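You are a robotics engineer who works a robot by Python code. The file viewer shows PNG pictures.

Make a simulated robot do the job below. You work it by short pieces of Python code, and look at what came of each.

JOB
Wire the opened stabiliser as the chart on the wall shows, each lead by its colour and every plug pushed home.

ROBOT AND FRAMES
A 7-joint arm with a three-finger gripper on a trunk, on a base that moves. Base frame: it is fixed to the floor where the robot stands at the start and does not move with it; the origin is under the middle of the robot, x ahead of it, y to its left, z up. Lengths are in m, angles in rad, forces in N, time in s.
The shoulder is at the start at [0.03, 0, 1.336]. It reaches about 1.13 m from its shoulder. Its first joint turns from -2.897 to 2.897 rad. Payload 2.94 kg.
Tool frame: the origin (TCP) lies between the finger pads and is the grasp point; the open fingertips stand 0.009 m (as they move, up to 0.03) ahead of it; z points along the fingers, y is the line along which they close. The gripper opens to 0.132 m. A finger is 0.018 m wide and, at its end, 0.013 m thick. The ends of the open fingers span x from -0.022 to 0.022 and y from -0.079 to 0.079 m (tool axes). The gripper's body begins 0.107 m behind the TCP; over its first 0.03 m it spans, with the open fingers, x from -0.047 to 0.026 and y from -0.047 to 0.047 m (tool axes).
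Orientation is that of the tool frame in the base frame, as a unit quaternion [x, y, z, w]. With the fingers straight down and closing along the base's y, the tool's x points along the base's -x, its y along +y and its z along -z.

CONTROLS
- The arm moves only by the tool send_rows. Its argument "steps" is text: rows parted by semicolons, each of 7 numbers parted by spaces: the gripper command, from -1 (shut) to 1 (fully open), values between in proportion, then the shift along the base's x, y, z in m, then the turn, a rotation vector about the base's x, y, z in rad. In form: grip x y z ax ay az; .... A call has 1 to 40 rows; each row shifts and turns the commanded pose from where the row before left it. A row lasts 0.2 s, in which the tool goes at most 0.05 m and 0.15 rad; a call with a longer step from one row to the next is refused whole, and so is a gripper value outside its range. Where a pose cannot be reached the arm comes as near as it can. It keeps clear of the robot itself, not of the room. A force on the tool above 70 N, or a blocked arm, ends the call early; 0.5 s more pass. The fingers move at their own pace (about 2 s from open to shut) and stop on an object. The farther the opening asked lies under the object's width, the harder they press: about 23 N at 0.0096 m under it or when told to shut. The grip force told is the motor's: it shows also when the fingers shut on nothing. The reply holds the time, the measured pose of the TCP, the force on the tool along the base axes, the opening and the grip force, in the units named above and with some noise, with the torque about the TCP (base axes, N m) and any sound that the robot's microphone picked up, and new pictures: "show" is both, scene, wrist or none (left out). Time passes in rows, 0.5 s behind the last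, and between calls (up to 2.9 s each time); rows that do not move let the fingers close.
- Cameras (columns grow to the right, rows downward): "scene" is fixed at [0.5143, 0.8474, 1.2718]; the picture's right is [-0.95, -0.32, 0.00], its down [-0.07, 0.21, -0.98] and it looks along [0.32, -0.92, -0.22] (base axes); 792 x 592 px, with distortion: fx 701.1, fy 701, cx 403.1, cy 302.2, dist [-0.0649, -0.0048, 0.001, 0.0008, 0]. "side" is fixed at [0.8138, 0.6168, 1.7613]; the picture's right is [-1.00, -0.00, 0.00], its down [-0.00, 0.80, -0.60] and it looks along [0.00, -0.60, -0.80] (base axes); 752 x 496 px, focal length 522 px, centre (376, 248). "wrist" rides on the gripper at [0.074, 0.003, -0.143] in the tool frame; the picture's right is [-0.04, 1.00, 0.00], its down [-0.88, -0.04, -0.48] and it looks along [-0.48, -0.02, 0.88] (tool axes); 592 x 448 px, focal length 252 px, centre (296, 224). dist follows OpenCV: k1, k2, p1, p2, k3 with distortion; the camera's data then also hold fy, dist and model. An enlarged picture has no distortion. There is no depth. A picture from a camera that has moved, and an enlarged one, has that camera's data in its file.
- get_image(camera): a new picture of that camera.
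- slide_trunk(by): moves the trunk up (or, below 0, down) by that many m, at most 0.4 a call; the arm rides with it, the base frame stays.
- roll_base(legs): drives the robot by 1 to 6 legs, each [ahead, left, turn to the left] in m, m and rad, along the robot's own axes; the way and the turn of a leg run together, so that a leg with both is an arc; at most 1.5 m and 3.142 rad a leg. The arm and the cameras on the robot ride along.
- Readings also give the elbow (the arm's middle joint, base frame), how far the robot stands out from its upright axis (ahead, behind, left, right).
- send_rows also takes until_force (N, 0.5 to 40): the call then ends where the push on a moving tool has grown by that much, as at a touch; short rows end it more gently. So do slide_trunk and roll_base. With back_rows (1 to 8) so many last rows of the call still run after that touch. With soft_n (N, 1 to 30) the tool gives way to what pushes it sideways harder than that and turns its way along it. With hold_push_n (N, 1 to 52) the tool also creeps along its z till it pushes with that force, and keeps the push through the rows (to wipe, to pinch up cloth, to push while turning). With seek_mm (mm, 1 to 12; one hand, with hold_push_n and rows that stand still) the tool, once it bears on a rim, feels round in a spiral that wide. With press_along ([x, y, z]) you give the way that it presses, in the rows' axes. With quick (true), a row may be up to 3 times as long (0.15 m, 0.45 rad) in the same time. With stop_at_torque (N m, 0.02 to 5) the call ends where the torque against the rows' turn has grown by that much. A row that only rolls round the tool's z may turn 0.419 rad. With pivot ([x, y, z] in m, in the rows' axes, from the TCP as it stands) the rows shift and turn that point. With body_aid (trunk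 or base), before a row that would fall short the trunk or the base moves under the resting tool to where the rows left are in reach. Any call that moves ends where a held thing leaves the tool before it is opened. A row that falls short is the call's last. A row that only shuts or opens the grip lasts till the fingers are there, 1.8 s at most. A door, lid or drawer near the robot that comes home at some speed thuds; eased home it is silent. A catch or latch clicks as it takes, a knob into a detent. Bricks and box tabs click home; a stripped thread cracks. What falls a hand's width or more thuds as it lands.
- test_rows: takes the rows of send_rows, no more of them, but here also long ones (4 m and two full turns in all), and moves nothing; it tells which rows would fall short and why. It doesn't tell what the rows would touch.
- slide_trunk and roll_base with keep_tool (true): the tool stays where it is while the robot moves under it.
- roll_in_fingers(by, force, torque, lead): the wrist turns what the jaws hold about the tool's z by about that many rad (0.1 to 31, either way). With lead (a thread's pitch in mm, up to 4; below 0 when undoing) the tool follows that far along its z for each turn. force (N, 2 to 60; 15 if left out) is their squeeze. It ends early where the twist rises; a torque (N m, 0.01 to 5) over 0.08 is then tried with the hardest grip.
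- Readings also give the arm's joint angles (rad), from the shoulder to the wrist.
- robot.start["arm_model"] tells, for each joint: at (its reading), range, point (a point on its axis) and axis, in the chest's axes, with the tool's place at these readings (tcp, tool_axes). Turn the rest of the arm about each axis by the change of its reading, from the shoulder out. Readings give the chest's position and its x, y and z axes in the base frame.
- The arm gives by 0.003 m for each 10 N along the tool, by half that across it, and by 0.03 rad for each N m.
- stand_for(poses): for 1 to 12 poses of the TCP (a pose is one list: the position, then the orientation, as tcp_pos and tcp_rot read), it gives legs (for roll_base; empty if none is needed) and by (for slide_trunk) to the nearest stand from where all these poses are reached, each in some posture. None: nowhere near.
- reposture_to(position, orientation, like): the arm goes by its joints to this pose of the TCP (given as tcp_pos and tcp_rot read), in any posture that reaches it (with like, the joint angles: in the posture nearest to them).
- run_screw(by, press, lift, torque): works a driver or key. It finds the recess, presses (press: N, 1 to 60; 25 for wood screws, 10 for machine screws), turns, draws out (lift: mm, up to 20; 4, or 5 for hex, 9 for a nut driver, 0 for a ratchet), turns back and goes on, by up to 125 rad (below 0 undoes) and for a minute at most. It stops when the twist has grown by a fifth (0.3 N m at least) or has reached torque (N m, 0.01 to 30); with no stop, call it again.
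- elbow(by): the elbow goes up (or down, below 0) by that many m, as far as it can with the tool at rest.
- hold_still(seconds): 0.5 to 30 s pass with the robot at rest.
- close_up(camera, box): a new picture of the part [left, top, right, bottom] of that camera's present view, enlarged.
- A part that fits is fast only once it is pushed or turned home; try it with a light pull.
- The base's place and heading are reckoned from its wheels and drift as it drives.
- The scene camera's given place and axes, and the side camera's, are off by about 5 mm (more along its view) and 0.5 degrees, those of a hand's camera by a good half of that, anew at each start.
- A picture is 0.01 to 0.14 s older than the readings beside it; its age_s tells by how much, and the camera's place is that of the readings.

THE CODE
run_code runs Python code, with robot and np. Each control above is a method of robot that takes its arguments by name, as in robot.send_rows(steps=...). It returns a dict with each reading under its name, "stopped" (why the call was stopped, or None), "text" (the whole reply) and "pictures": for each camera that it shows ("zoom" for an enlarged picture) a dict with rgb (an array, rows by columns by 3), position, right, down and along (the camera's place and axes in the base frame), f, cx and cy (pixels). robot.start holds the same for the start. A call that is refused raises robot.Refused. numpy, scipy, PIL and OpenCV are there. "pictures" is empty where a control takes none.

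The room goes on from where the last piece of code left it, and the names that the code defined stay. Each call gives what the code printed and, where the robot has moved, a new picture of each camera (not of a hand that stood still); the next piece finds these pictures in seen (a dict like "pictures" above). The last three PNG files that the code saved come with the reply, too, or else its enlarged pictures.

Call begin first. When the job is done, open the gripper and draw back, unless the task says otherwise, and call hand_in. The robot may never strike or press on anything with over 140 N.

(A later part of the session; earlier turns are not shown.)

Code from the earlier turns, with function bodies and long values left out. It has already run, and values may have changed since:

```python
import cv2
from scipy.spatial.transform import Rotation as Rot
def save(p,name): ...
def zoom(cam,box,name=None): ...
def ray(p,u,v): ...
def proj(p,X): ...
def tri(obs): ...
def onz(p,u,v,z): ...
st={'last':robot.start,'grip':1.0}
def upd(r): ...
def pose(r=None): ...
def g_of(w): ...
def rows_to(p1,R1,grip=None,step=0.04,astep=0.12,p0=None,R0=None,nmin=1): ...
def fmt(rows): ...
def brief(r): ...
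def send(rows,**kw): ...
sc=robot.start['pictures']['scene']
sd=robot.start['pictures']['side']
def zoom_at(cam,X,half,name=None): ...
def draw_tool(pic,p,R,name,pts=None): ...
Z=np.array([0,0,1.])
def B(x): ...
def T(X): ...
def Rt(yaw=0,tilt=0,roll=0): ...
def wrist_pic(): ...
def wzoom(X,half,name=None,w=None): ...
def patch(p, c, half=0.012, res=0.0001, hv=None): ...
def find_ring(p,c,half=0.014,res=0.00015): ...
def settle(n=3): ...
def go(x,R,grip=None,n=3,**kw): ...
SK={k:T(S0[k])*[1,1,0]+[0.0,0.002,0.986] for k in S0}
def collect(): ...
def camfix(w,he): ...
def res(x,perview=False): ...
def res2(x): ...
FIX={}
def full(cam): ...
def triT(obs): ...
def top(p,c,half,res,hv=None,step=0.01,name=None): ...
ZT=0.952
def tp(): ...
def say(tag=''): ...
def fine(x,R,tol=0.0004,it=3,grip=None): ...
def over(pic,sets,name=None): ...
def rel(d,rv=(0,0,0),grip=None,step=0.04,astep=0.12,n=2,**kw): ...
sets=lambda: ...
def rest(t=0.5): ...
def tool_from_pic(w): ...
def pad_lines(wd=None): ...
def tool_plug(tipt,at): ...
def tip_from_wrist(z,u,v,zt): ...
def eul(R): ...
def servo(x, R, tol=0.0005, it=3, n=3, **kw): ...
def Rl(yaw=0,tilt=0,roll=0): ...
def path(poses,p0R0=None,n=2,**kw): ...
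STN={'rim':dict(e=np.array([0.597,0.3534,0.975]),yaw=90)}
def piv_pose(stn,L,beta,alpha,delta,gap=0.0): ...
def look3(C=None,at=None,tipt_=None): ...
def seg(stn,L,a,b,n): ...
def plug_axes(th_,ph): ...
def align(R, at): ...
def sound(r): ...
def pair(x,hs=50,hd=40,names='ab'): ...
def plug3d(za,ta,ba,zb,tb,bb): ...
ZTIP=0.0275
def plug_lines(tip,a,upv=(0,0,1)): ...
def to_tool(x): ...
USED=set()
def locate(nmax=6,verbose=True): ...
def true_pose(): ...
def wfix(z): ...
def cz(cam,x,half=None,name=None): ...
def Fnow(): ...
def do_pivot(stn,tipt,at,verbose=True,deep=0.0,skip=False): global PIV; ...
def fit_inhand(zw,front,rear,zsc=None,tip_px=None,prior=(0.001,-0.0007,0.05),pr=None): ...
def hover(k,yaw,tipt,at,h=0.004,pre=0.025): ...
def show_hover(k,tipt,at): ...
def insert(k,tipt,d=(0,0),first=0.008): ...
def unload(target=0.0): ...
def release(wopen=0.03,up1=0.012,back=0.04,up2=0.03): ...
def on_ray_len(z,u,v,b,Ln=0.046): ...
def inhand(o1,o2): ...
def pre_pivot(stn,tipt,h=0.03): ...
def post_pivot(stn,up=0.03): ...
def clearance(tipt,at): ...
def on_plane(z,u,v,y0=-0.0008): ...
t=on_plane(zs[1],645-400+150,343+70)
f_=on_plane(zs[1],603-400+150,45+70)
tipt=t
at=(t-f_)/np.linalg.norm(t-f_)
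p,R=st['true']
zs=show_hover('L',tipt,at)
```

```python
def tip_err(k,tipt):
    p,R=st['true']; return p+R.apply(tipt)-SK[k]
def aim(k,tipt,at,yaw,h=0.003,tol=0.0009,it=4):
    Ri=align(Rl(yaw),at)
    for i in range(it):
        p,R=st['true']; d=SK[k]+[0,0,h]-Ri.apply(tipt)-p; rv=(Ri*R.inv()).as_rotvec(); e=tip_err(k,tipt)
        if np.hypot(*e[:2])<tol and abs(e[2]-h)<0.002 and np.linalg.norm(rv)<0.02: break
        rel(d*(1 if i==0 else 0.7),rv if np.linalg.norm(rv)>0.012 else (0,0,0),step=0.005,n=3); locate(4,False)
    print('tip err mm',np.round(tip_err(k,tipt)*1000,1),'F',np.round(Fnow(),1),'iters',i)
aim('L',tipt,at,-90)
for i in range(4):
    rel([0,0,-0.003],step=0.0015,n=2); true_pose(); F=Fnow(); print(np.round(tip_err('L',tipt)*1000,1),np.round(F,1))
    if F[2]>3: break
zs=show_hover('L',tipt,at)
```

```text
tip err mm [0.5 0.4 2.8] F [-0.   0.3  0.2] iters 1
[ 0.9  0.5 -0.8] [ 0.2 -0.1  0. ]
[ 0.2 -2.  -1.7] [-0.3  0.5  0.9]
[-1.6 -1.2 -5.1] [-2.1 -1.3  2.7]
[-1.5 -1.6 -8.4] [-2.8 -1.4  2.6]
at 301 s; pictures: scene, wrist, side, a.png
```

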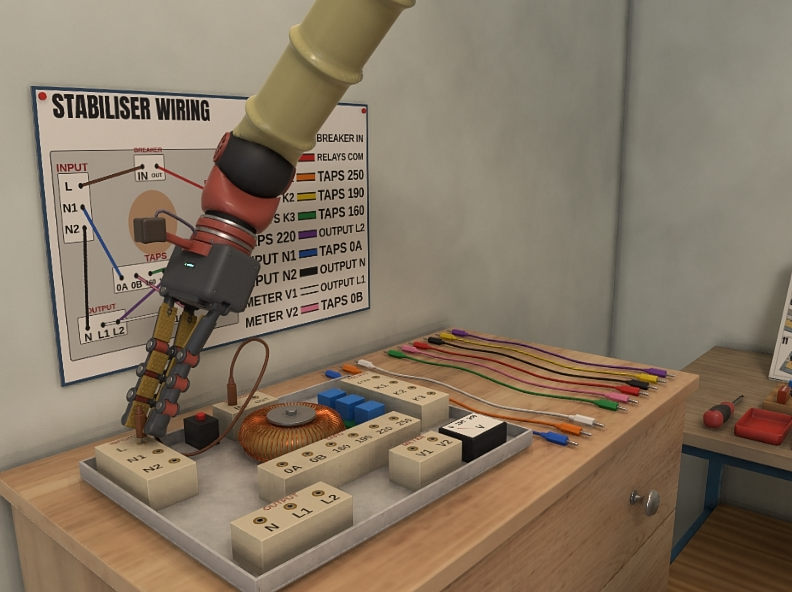

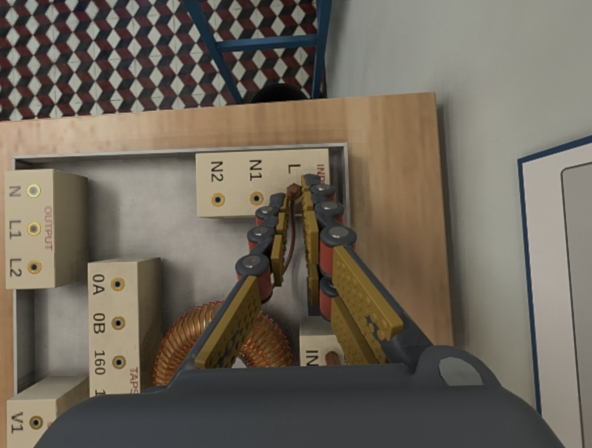

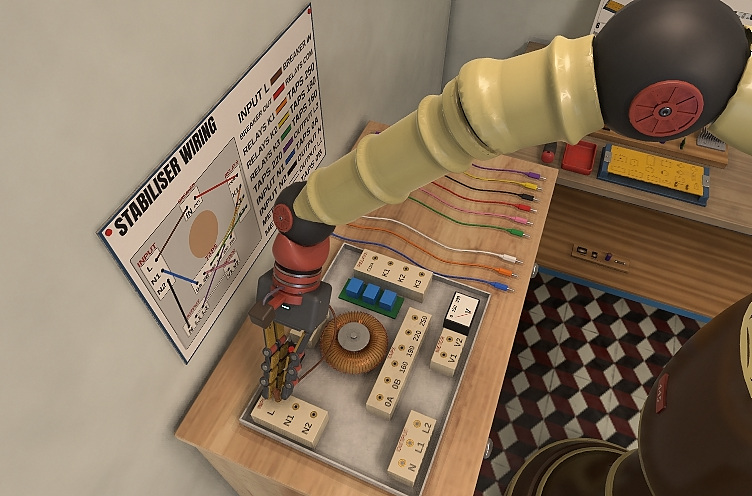

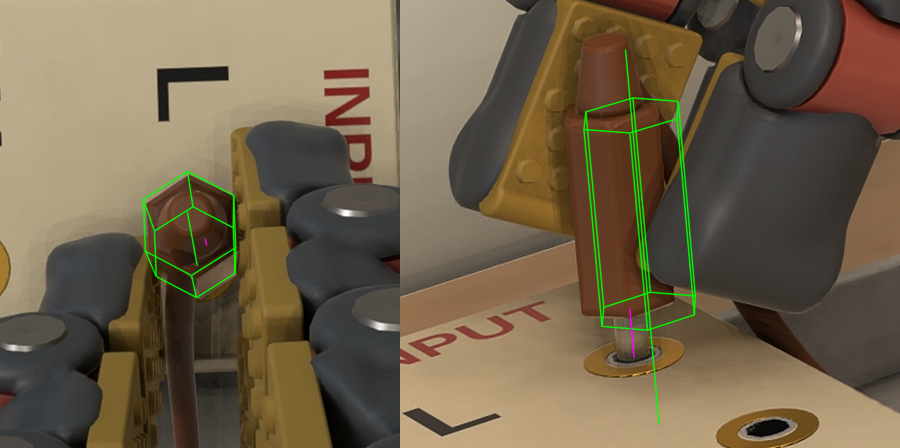

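```python
def regrip(k,yaw,front_h=0.0055,prot=0.008):
    send([[g_of(0.017),0,0,0,0,0,0]]*3)
    R1=Rl(yaw); p1=SK[k]+[0,0,front_h+prot+ZTIP]-R1.apply([0.0,-0.0008,0])
    p,R=true_pose(); rel([0,0,0.003],n=0)
    servo(p1,R1,step=0.004,astep=0.07,it=1); locate(4,False); servo(p1,R1,it=1,tol=0.001)
    print('regrip err',np.round((st['true'][0]-p1)*1000,1),np.round(Fnow(),1))
    return np.array([0,-0.0008,ZTIP+prot+0.014])
tipt=regrip('L',-90); at=np.array([0,0,1.])
zs=show_hover('L',tipt,at)
```

```text
regrip err [-0.1 -1.2 -0.2] [-0.2 -0.1 -0.2]
at 307 s; pictures: scene, wrist, side, a.png
```

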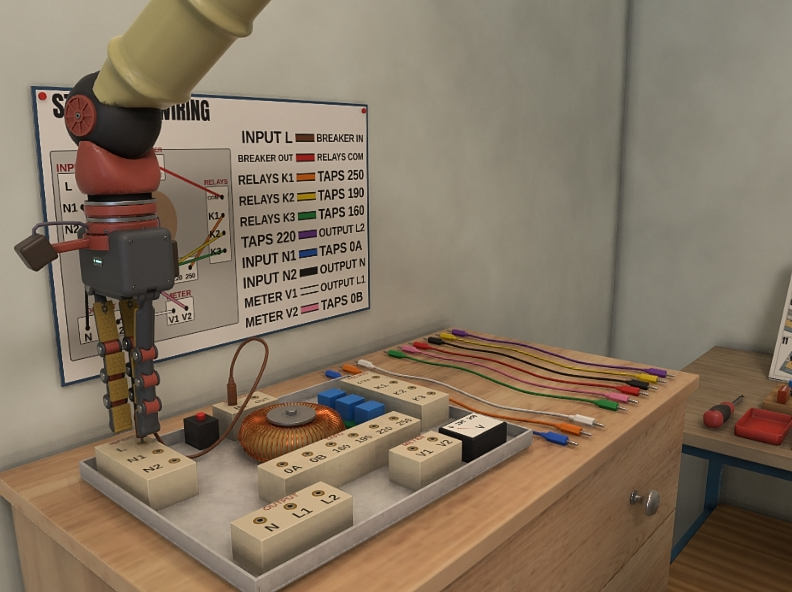

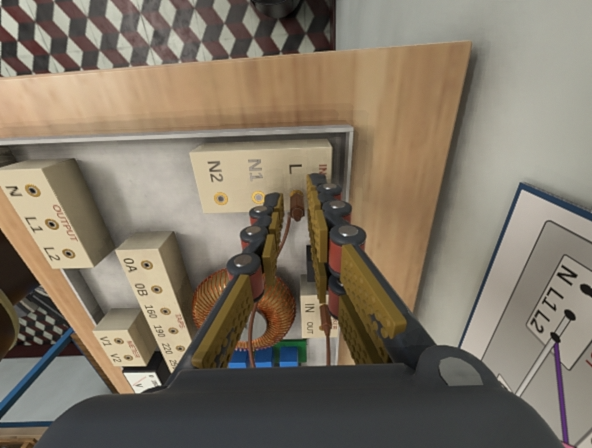

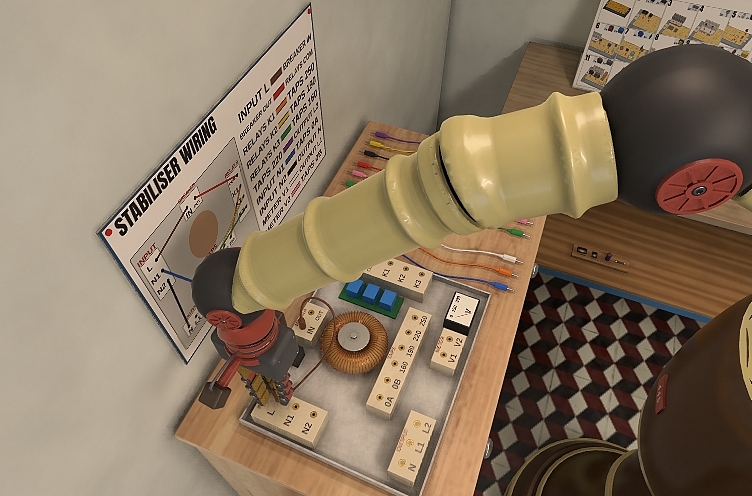

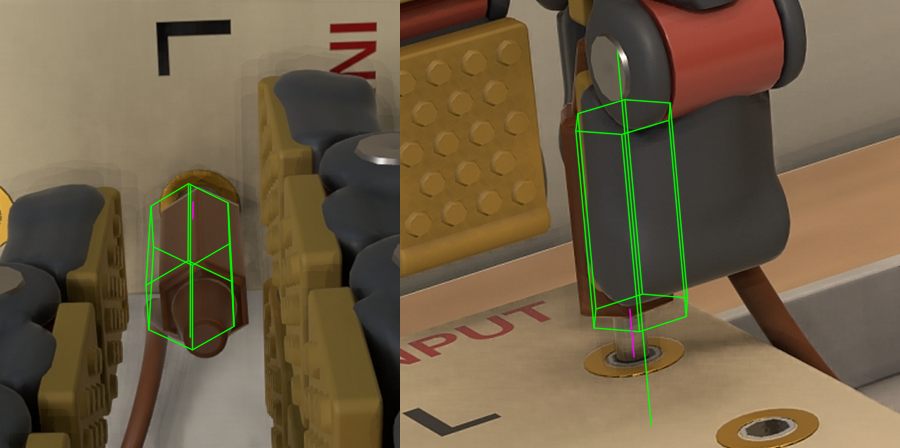

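```python
def push_home(k,tipt):
    snd=[]; z0=tp()[0][2]; F=Fnow(); log=[]
    for i in range(10):
        lat=np.clip(F[:2]*0.00012,-0.0006,0.0006) if np.hypot(*F[:2])>1.5 else np.zeros(2)
        r=rel([*lat,-0.003 if F[2]<5 else -0.0022],step=0.001,n=2); F=Fnow(); snd+=sound(r)
        log.append('%.1fmm %s%s'%((z0-tp()[0][2])*1000,np.round(F,1),' SNAP' if sound(r) else ''))
        if F[2]>17 or np.hypot(*F[:2])>10 or r['stopped'] or (snd and F[2]>13): break
    true_pose(); print(' | '.join(log)); print('tip now',np.round(tip_err(k,tipt)*1000,1),snd,r['stopped'])
    return bool(snd)
rel([0.001,0.001,0],n=2)
send([[-1,0,0,0,0,0,0]]*3); say()
ok=push_home('L',tipt)
if ok:
    unload(); release(); USED.add('L')
z2=cz('scene',SK['L']+[0,-0.06,0.03],130,'a.png')
```

```text
t 308.6 uvz [0.7635 0.6752 1.0343] yaw/tilt/roll -89.9 0.2 -0.8 F [-1.1 -0.5 -0. ] w 0.0079 gf 22.8 
0.6mm [-2.8 -1.5  3.8] | 1.2mm [-3.7 -1.   7.1] | 2.5mm [-4.  -1.1 10.6] | 5.1mm [-4.9 -1.6 10.3] | 7.3mm [-3.6 -0.7  9.5] SNAP | 7.4mm [-4.1 -0.8 13.1]
tip now [ -2.2  -1.7 -16.4] ['heard: snap'] None
unloaded F [0.7 0.9 0.2] [0.7624 0.6739 1.027 ]
released t 325.1 uvz [0.7613 0.7133 1.0672] yaw/tilt/roll -90.1 0.0 -0.4 F [0.  0.4 0.7] w 0.0297 gf 0.0
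at 325 s; pictures: scene, wrist, side, a.png
```

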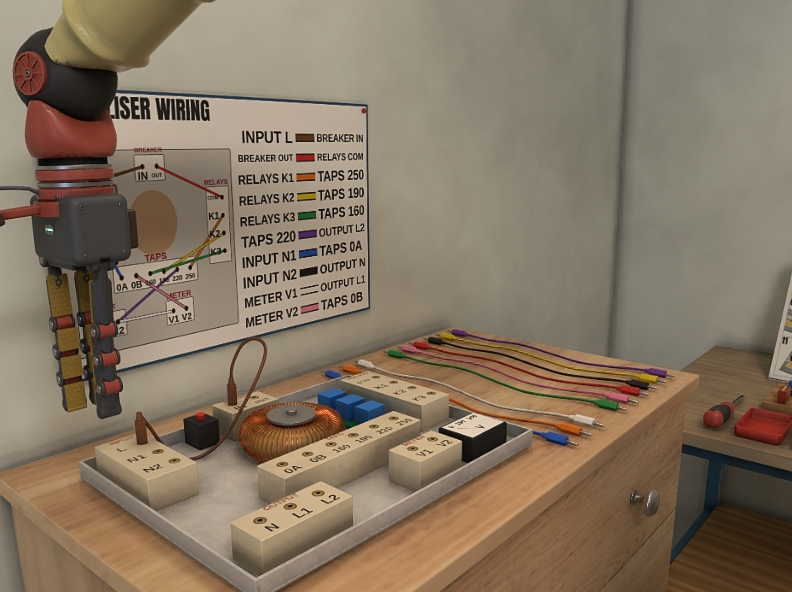

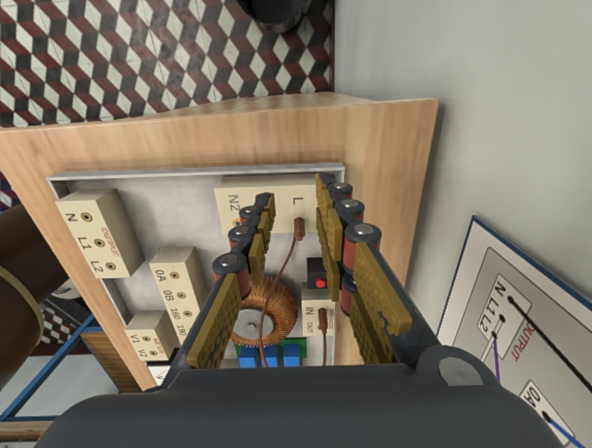

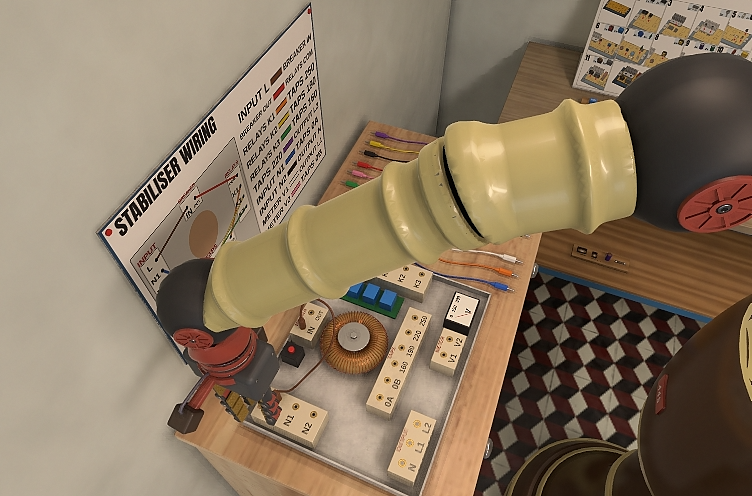

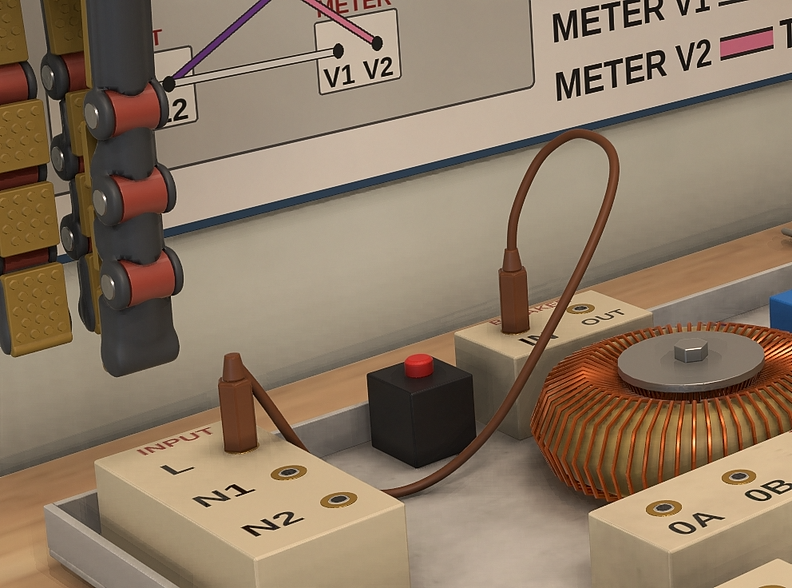

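```python
rel([0,0,0.10],step=0.025,n=0)
go([0.62,0.50,1.19],Rt(-20),step=0.03,n=0)
go([0.52,0.14,1.06],Rt(0),grip=g_of(0.02),step=0.035); st['corr']=(np.zeros(3),Rot.identity())
zb=cz('side',[0.74,0.55,1.03],90,'b.png'); za=cz('scene',[0.74,0.55,1.03],130,'a.png')
```

```text
at 333 s; pictures: scene, wrist, side, b.png, a.png
```

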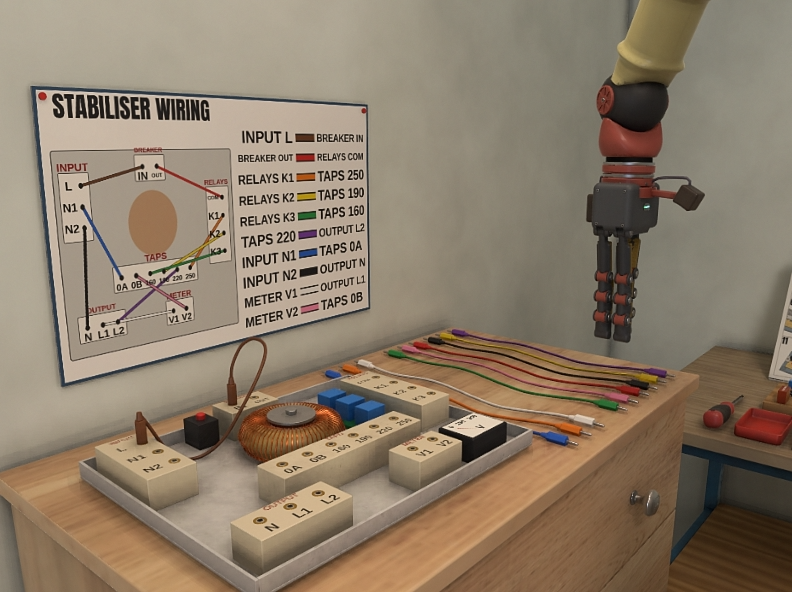

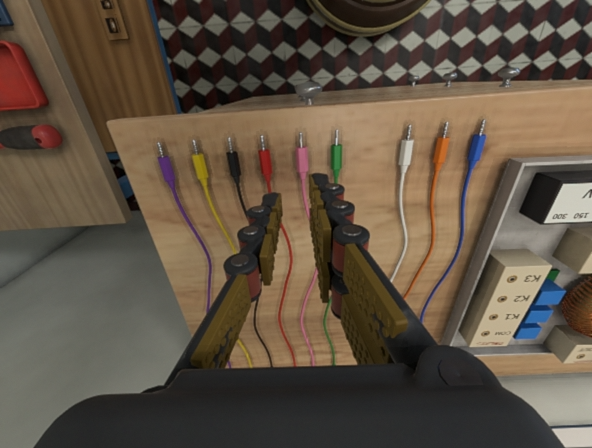

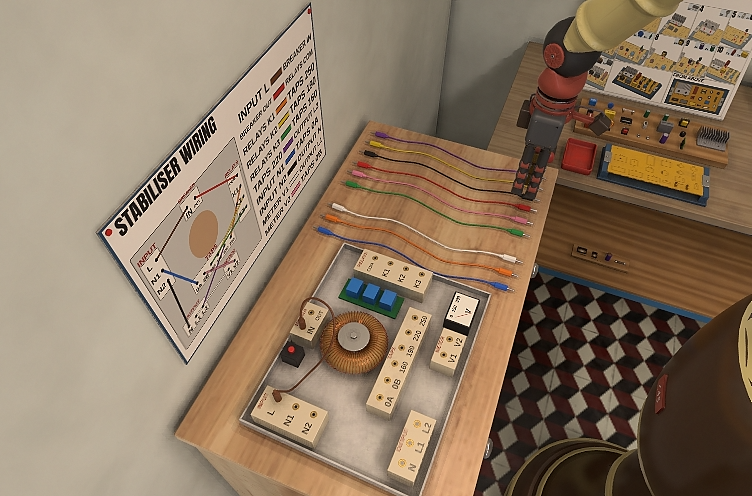

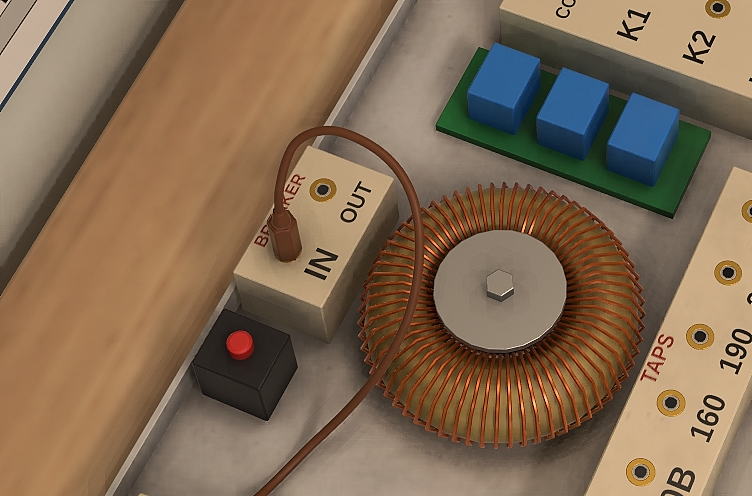

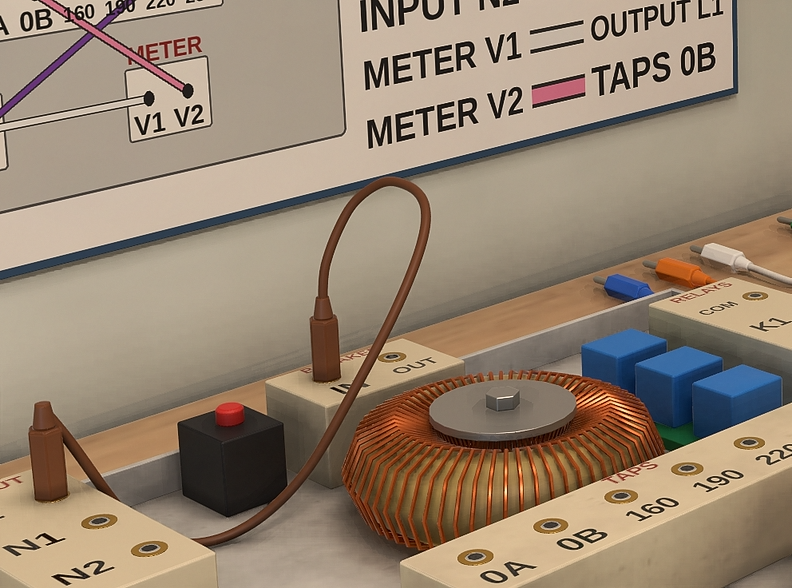

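```python
def feat(im):
    f=im.astype(float)+8; s_=f.sum(-1,keepdims=True); return np.dstack([f[...,:2]/s_,0.06*np.log(s_)])
def detect_lying(c,z=None):
    # c: guess of the body's centre (table frame); plug roughly along u
    zz=cz('wrist',c,50); res=0.00015; im=patch(zz,c,0.03,res,0.009); f=feat(cv2.GaussianBlur(im,(3,3),0))
    n=(im.shape[0]-1)//2; m=(im.shape[1]-1)//2
    ref=np.median(f[n-30:n+30,m-10:m+10].reshape(-1,3),0)
    bg=np.median(np.vstack([f[n+100:n+170,2:14].reshape(-1,3),f[n+100:n+170,-14:-2].reshape(-1,3)]),0)
    d=np.linalg.norm(f-ref,axis=-1); mask=(d<0.5*np.linalg.norm(ref-bg)).astype(np.uint8)
    mask=cv2.morphologyEx(mask,cv2.MORPH_CLOSE,np.ones((5,5),np.uint8))
    best=None
    for ang in np.arange(-8,8.1,1.0):
        k=np.zeros((201,121),np.float32); 
        box=lambda L_,W_:cv2.boxPoints(((60,100),(W_/res,L_/res),ang)).round().astype(np.int32)
        cv2.fillConvexPoly(k,box(0.0285,0.0145),-1); cv2.fillConvexPoly(k,box(0.0245,0.0112),1)
        sc_=cv2.filter2D(mask.astype(np.float32),-1,k,borderType=cv2.BORDER_CONSTANT); y,x=np.unravel_index(sc_.argmax(),sc_.shape)
        if best is None or sc_[y,x]>best[0]: best=(sc_[y,x],x,y,ang)
    s_,x,y,ang=best; cen=np.array([c[0]-(y-n)*res,c[1]-(x-m)*res,c[2]]); yaw=-ang
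    a=-np.array([np.cos(np.radians(yaw)),np.sin(np.radians(yaw)),0])
    return cen+a*0.026,a,yaw,s_/(0.0245*0.0112/res**2),zz
NEAR={'blue':(0.478,0.3164),'orange':(0.4786,0.2824),'white':(0.4794,0.2484),'green':(0.4808,0.1803),'pink':(0.4816,0.146),'red':(0.4824,0.109),'black':(0.4832,0.0765),'yellow':(0.484,0.042),'purple':(0.4848,0.008)}
OFF=0.0285
def pick_hover(col):
    st['corr']=(np.zeros(3),Rot.identity())
    c=np.array([NEAR[col][0]+0.026,NEAR[col][1],ZT+0.005]); yaw=1
    go([c[0],c[1],1.04],Rt(yaw),grip=g_of(0.02),n=0,step=0.03); go([c[0],c[1],ZT+ZTIP+0.02],Rt(yaw),step=0.015); true_pose()
    tip,a,yaw,q,zz=detect_lying(c)
    if np.linalg.norm(tip-a*0.026-c)>0.002: tip,a,yaw,q,zz=detect_lying(tip-a*0.026)
    print(col,tip,yaw,'quality %.2f'%q); return tip,a,yaw,zz
tip,a,yaw,zz=pick_hover('red'); over(zz,[(plug_lines(tip,a),(0,255,0))],'a.png')
```

```text
red [0.4832 0.1102 0.957 ] 3.0 quality 0.93
at 336 s; pictures: scene, wrist, side, a.png
```

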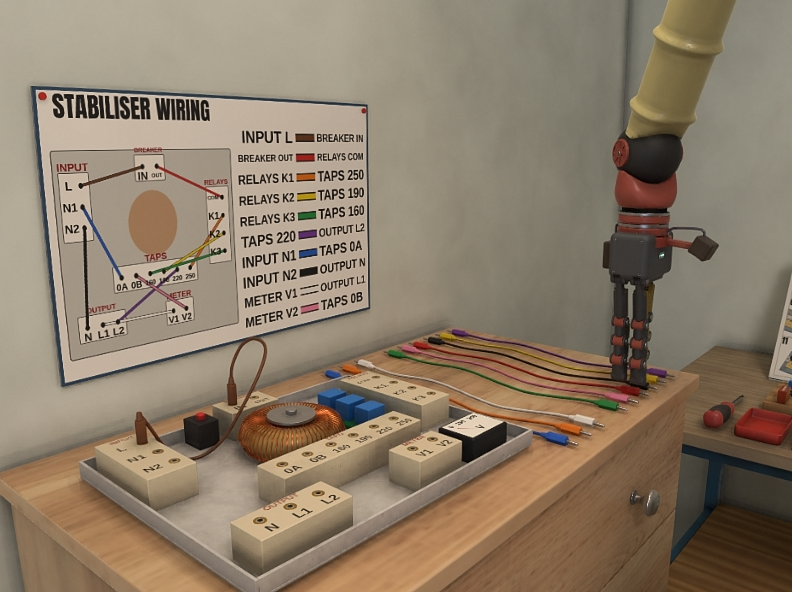

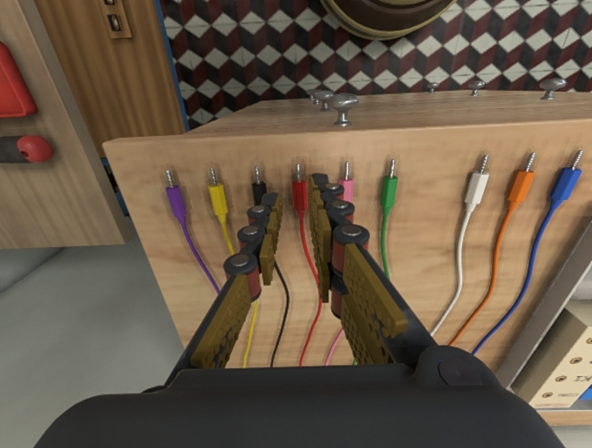

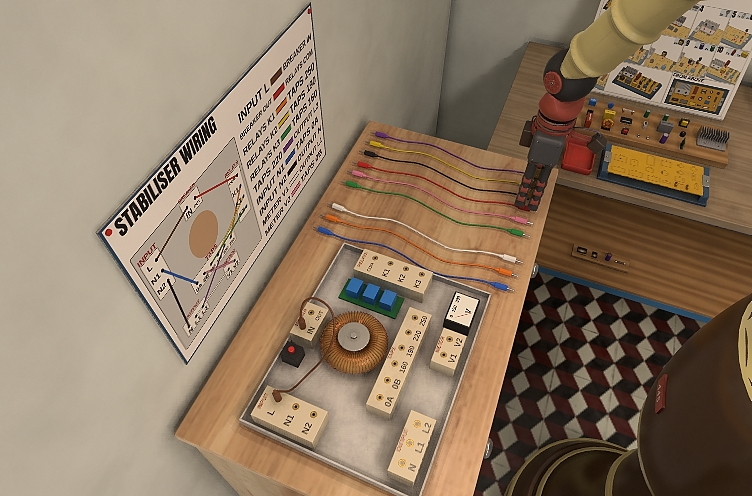

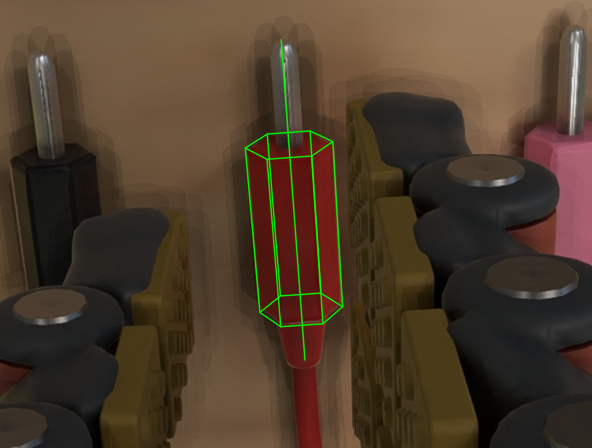

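```python
def pick_close(tip,a,yaw=1.3):
    cen=tip-a*0.026; a=-np.array([np.cos(np.radians(yaw)),np.sin(np.radians(yaw)),0]); R1=Rl(yaw)
    def tgt(cen,h): return cen+a*0.026-R1.apply([OFF,-0.0007,0])+Z*(ZTIP-0.005+h)
    servo(tgt(cen,0.012),R1,step=0.005,it=1); servo(tgt(cen,0.004),R1,step=0.004,it=1)
    t2,a2,_,q,zz=detect_lying(cen); cen=t2-a2*0.026; d=tgt(cen,0.004)-st['true'][0]; d[2]=0
    if np.linalg.norm(d)>0.0007: rel(d,n=2)
    r=rel([0,0,-0.008],step=0.001,n=0,until_force=2.0)
    if not r['stopped']: print('NO TOUCH')
    settle(2); true_pose(); t2,a2,_,q,zz=detect_lying(cen); cen=t2-a2*0.026
    tt=to_tool(cen+a*0.026); print('before closing: tip in tool',tt,'q %.2f'%q,'F',np.round(Fnow(),1))
    if abs(tt[0]-OFF)>0.0013 or abs(tt[1]+0.0007)>0.002:
        rel(R1.apply([tt[0]-OFF,tt[1]+0.0007,0]),n=3); true_pose(); t2,a2,_,q,zz=detect_lying(cen); cen=t2-a2*0.026
        tt=to_tool(cen+a*0.026); print('corrected',tt,np.round(Fnow(),1))
    send([[g_of(0.0055),0,0,0,0,0,0]]*5); rel([0,0,0.025],step=0.008,n=2); say('picked')
    return np.array([tt[0],-0.0007,0.0228]),np.array([1.,0,0])
def carry_to_rim():
    p=tp()[0]
    go([0.58,p[1]+0.02,1.16],Rt(5),step=0.02,n=0)
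    go([0.597,0.36,1.12],Rt(90),step=0.018,astep=0.1,n=0)
tipt,at=pick_close(tip,a)
p,R=true_pose(); zw=cz('wrist',p+R.apply([0.008,0,0.023]),50); over(zw,[(tool_plug(tipt,at),(0,255,0))],'c.png')
carry_to_rim()
stn=STN['rim']; pre_pivot(stn,tipt)
ok=do_pivot(stn,tipt,at,deep=-0.0005)
if ok: zs=post_pivot(stn)
```

```text
before closing: tip in tool [ 0.0287 -0.0005  0.0221] q 0.92 F [-0.5  0.4 -0. ]
picked t 343.9 uvz [0.5105 0.1126 1.0036] yaw/tilt/roll 1.0 0.2 0.3 F [-0.2 -0.3 -0.2] w 0.0114 gf 11.3 
locate 0 d mm [0. 0. 0.] rot deg [0. 0. 0.] rms 0.00
start err [0.4 0.7 0.5] F [ 0.2 -0.  -0.1]
pivot 18 err [ 0.3  4.4 -0.6] F [ 1.8  7.8 -1.4] w 0.0114
pivot 40 err [-0.  -2.9  1.6] F [-0.   1.4 -0.6] w 0.0101
pivot 66 err [-1.1 -0.8 -1.2] F [-0.1  1.2 -0. ] w 0.0101
pivot 90 err [ 0.4 -0.3  0.3] F [ 0.1  0.7 -0.2] w 0.0101
 t 369.9 uvz [0.5993 0.3613 1.048 ] yaw/tilt/roll 90.2 -0.1 -0.3 F [0.  0.1 0. ] w 0.0101 gf 22.6 
locate 6 d mm [-0.6  0.4 -0.8] rot deg [ 0.04  0.04 -0.05] rms 0.16
at 370 s; pictures: scene, wrist, side, c.png, a.png, b.png
```

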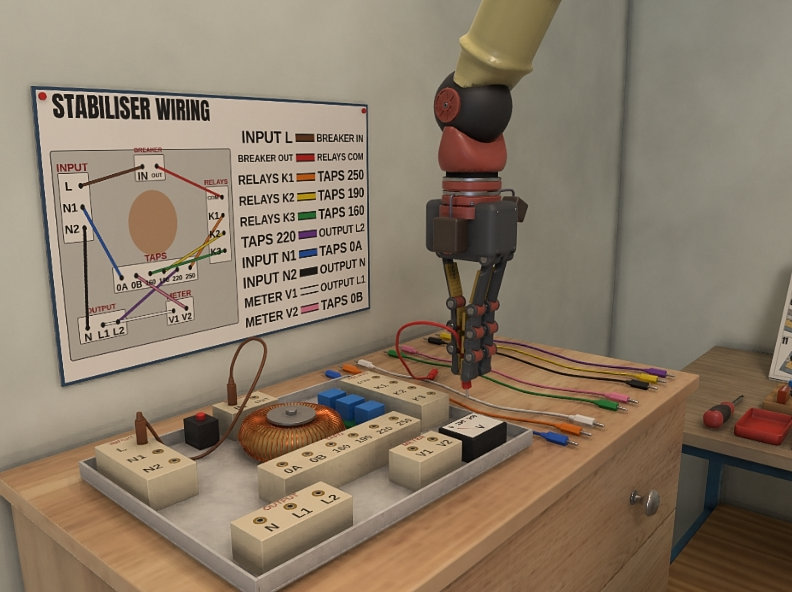

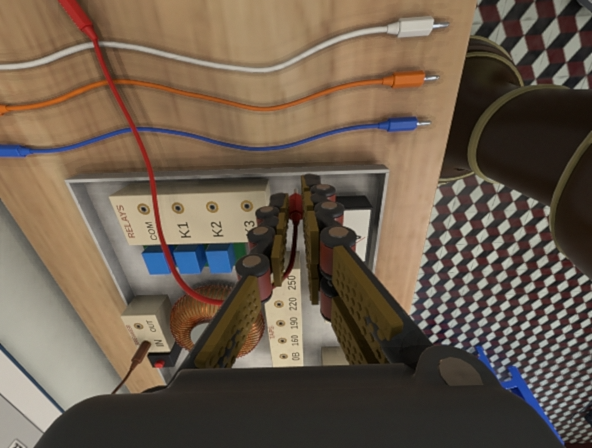

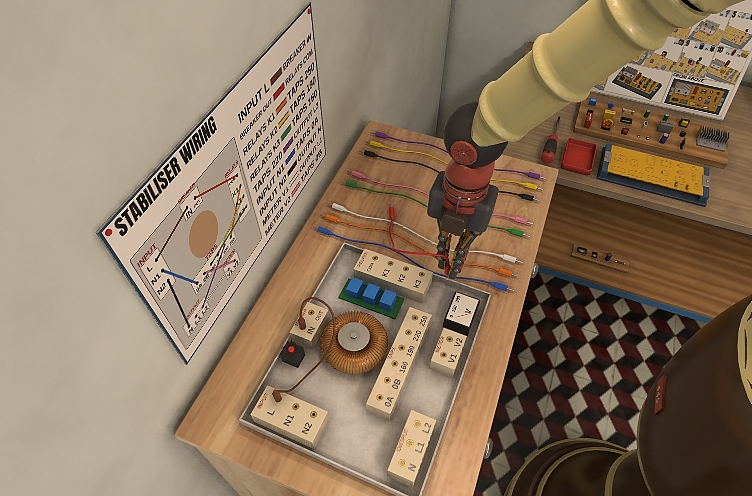

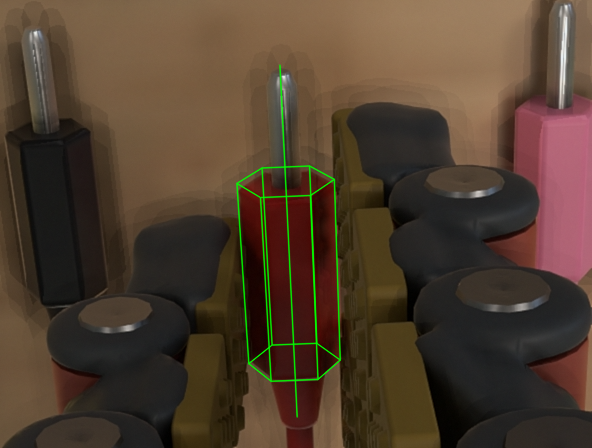

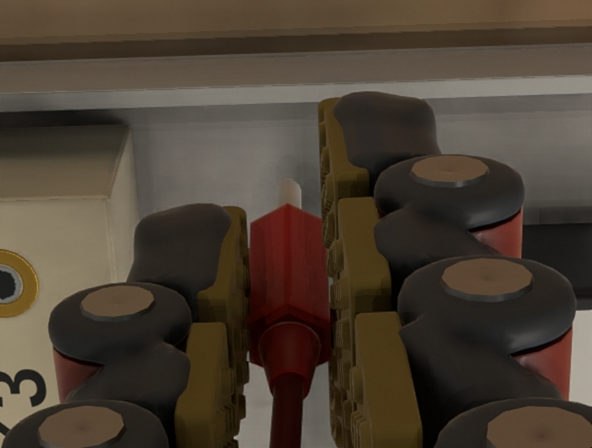

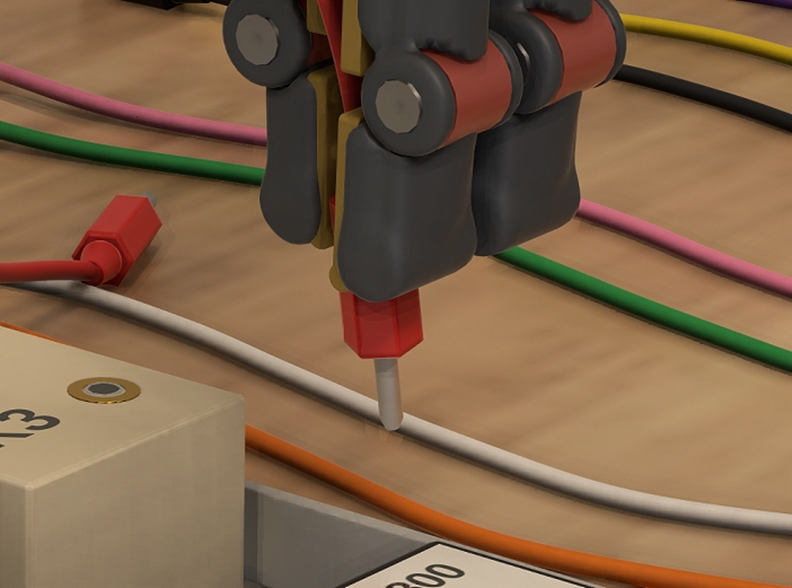

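```python
tipt,at=fit_inhand(zs[0],(288,204),(288,314),zs[1],(393,430))
print('axis at pad tip',tipt-at*(tipt[2]-0.0275)/at[2])
go([0.64,0.33,1.16],Rt(60),step=0.015,astep=0.08,n=0)
go([0.68,0.33,1.30],Rt(0),step=0.015,astep=0.08,n=0)
go([0.70,0.47,1.33],Rt(0),step=0.012,n=2); rest(3.0); say()
a1=full('scene'); rest(0.5); a2=full('scene')
save(np.hstack([a1['rgb'][:450,200:480],a2['rgb'][:450,200:480]]),'a.png')
```

```text
tip [ 0.0013 -0.      0.0541] angles [11.7485 -0.4383] res [-0.2  0.2  0.1 -0.1  0.2 -0.2]
axis at pad tip [-0.0043 -0.0002  0.0275]
 t 382.7 uvz [0.7008 0.4686 1.3312] yaw/tilt/roll -0.4 0.2 0.0 F [-0.1  0.2 -0.2] w 0.0101 gf 22.8
at 383 s; pictures: scene, wrist, side, a.png
```

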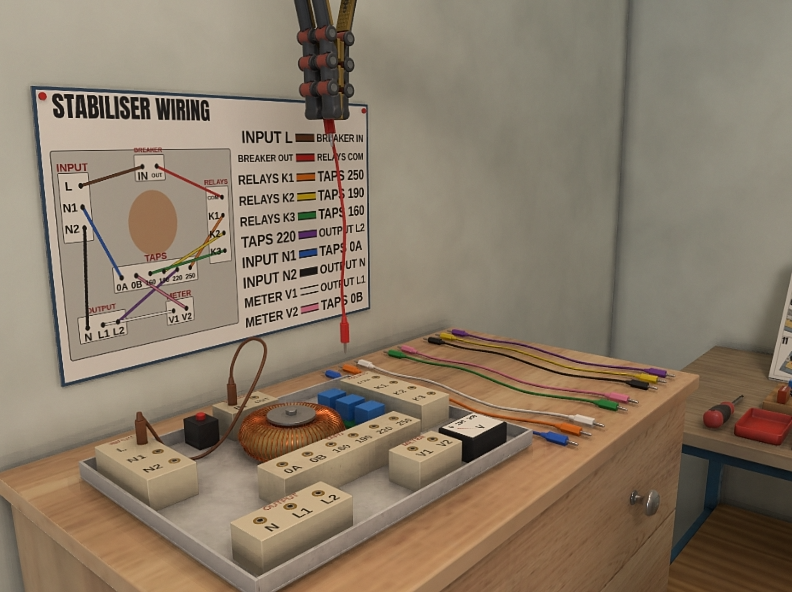

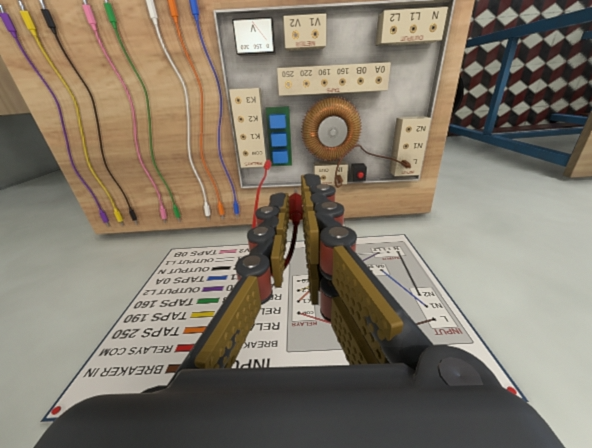

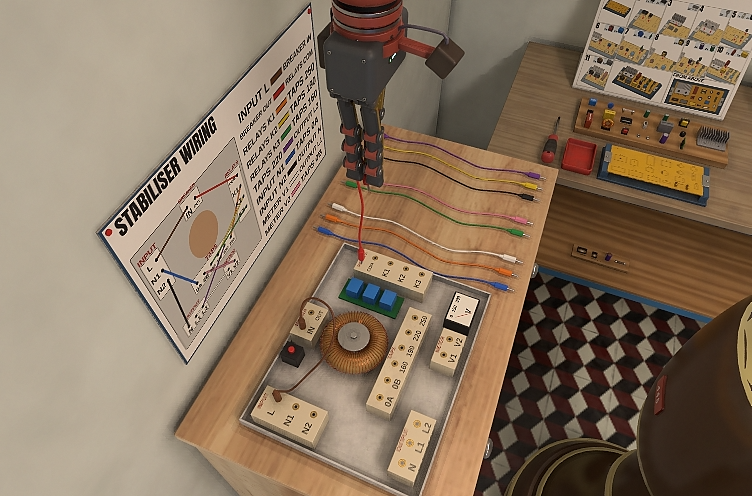

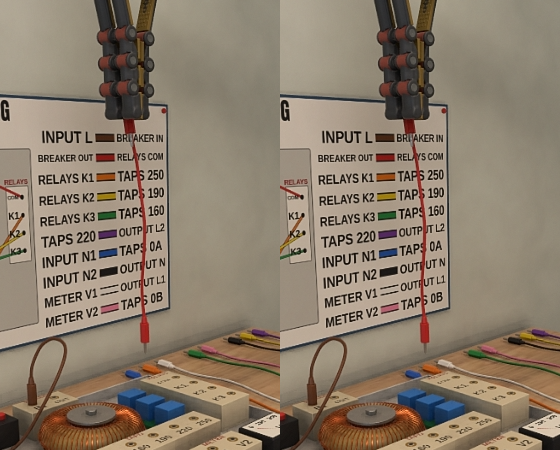

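```python
def cmask(im,col):
    h=cv2.cvtColor(cv2.GaussianBlur(im,(3,3),0),cv2.COLOR_RGB2HSV).astype(int); H,S_,V_=h[...,0],h[...,1],h[...,2]
    m={'red':((H<5)|(H>174))&(S_>160),'orange':(H>=8)&(H<=15)&(S_>195)&(V_>90),'yellow':(H>=21)&(H<=30)&(S_>185),'green':(H>50)&(H<80)&(S_>90),
       'blue':(H>104)&(H<118)&(S_>120),'purple':(H>128)&(H<155)&(S_>80),'pink':(H>163)&(H<178)&(S_>60)&(S_<165)&(V_>80),'black':(V_<55)&(S_<110),'white':(S_<52)&(V_>135),'brown':(H>4)&(H<12)&(S_>130)&(S_<195)&(V_<130)}[col]
    return m.astype(np.float32)
def sil(z,tip,a,grow=0.0):
    a=np.asarray(a,float); b=np.cross(a,[1,0,0]); b/=np.linalg.norm(b); c=np.cross(a,b); t=np.arange(12)*np.pi/6
    ring=lambda s_,r:tip-a*s_+(r+grow)*(np.cos(t)[:,None]*b+np.sin(t)[:,None]*c)
    im=np.zeros(z['rgb'].shape[:2],np.uint8)
    for pts in (np.vstack([ring(0.014-grow,0.0054),ring(0.038+grow,0.0054)]),np.vstack([ring(0.038,0.0037),ring(0.046,0.0025)])):
        cv2.fillConvexPoly(im,cv2.convexHull(np.round(proj(z,B(pts))*8).astype(np.int32)),1,8,3)
    return im
def match(z,col,tip,a,rng):
    s0=sil(z,tip,a); s1=sil(z,tip,a,0.002); k=(2.0*s0-s1).astype(np.float32)
    ys,xs=np.nonzero(s1)
    if len(ys)==0: return None,0
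    y0,y1,x0,x1=ys.min(),ys.max()+1,xs.min(),xs.max()+1
    m=np.pad(cmask(z['rgb'],col),rng); sc_=cv2.matchTemplate(m[y0:y1+2*rng,x0:x1+2*rng],k[y0:y1,x0:x1],cv2.TM_CCORR)
    y,x=np.unravel_index(sc_.argmax(),sc_.shape)
    return proj(z,B(tip-np.asarray(a)*0.026))+[x-rng,y-rng],sc_.max()/s0.sum()
def find_hanging(col,tip,cams=('scene','side'),rngm=0.02,show=None,qmin=0.55):
    a=-Z; obs=[]; zs=[]; qs=[]
    for cam in cams:
        z=cz(cam,tip+[0,0,0.02],{'scene':66,'side':50,'wrist':50}[cam]); d=np.linalg.norm(B(tip)-z['position'])
        uv,q=match(z,col,tip,a,int(rngm*z['f']/d)); zs.append(z); qs.append(round(float(q),2))
        if q>qmin: obs.append((z,*uv))
    t=None; e=None
    if len(obs)>=2: c,e=triT(obs); t=c+a*0.026
    if show:
        ims=[]
        for z in zs:
            tt=tip if t is None else t; im=over(z,[(plug_lines(tt,a),(0,255,255) if col=='green' else (0,255,0))]); u,v=proj(z,B(tt+[0,0,0.016])); H,W=im.shape[:2]
            u=int(np.clip(u,150,W-150)); v=int(np.clip(v,210,H-210)); ims.append(im[v-210:v+210,u-150:u+150])
        save(np.hstack(ims),show)
    return t,qs,e
g,_=triT([(camfix(sc,FIX['scene']),345,355),(camfix(sd,FIX['side']),362,266)]); print(g)
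locate()
t,qs,e=find_hanging('red',g,('scene','side','wrist'),show='a.png'); print(t,qs,e,t-st['true'][0])
```

```text
[0.7331 0.4235 1.0336]
locate 6 d mm [0.5 0.4 0.6] rot deg [ 0.04 -0.05 -0.02] rms 0.13
[0.7362 0.42   1.035 ] [0.91, 0.88, 0.78] [0.0001, 0.0002, 0.0001] [ 0.0369 -0.0485 -0.2961]
at 383 s; pictures: a.png
```

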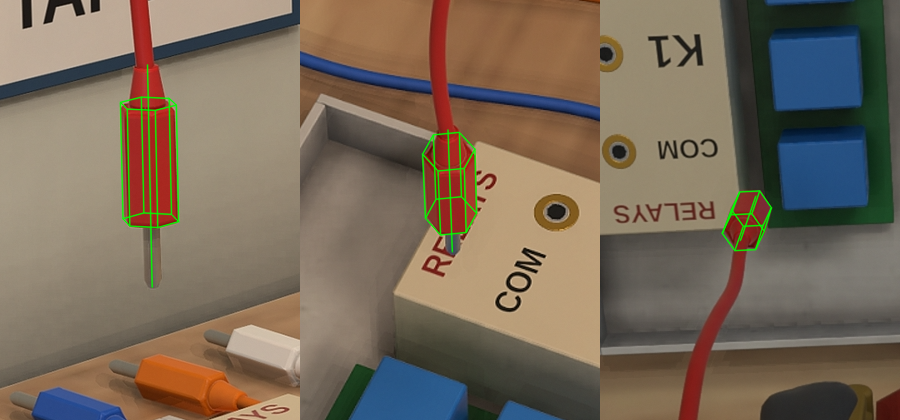

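```python
def steer(col,k,t,h=0.004,it=5,tol=0.0007,cams=('scene','side','wrist'),show='a.png'):
    for i in range(it):
        hh=h if np.hypot(*(t-SK[k])[:2])<0.006 else max(h,0.012)
        d=SK[k]+[0,0,hh]-t
        if np.hypot(*d[:2])<tol and abs(d[2])<0.002 and hh==h: break
        if np.hypot(*d[:2])<0.002: d[:2]*=0.8
        rel(d,step=0.006,n=0); rest(1.5 if np.linalg.norm(d)<0.02 else 3.0)
        if 'wrist' in cams: locate(4,False)
        t2,qs,e=find_hanging(col,t+d,cams,rngm=0.012,show=show)
        if t2 is None: print('lost',qs); return None
        t=t2; print('  hang err',np.round((t-SK[k])*1000,1),qs,e)
    return t
t=steer('red','OUT',t)
rel([0,0,-0.016],step=0.002,n=0); rest(1.0); locate(4,False)
t2,qs,e=find_hanging('red',t-[0,0,0.013],('scene','side','wrist'),rngm=0.012,show='b.png'); print((t2-SK['OUT'])*1000,qs,e)
```

```text
hang err [-0.4  0.  12.9] [0.87, 0.69, 0.78] [0.0001, 0.0003, 0.0002]
  hang err [-0.5  0.1 12.9] [0.88, 0.69, 0.79] [0.0002, 0.0003, 0.0002]
  hang err [-0.3 -1.7 -1.8] [0.65, 0.75, 0.78] [0.0001, 0.0002, 0.0003]
  hang err [1.3 4.3 0.2] [0.85, 0.74, 0.61] [0.0005, 0.0018, 0.0014]
  hang err [1.1 4.6 0.4] [0.84, 0.74, 0.64] [0.0004, 0.0016, 0.0013]
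Traceback (most recent call last):
  File "code58", line 16, in <module>
    t2,qs,e=find_hanging('red',t-[0,0,0.013],('scene','side','wrist'),rngm=0.012,show='b.png'); print((t2-SK['OUT'])*1000,qs,e)
                                                                                                       ~~^~~~~~~~~~
TypeError: unsupported operand type(s) for -: 'NoneType' and 'float'
at 403 s; pictures: scene, wrist, side, a.png, b.png
```

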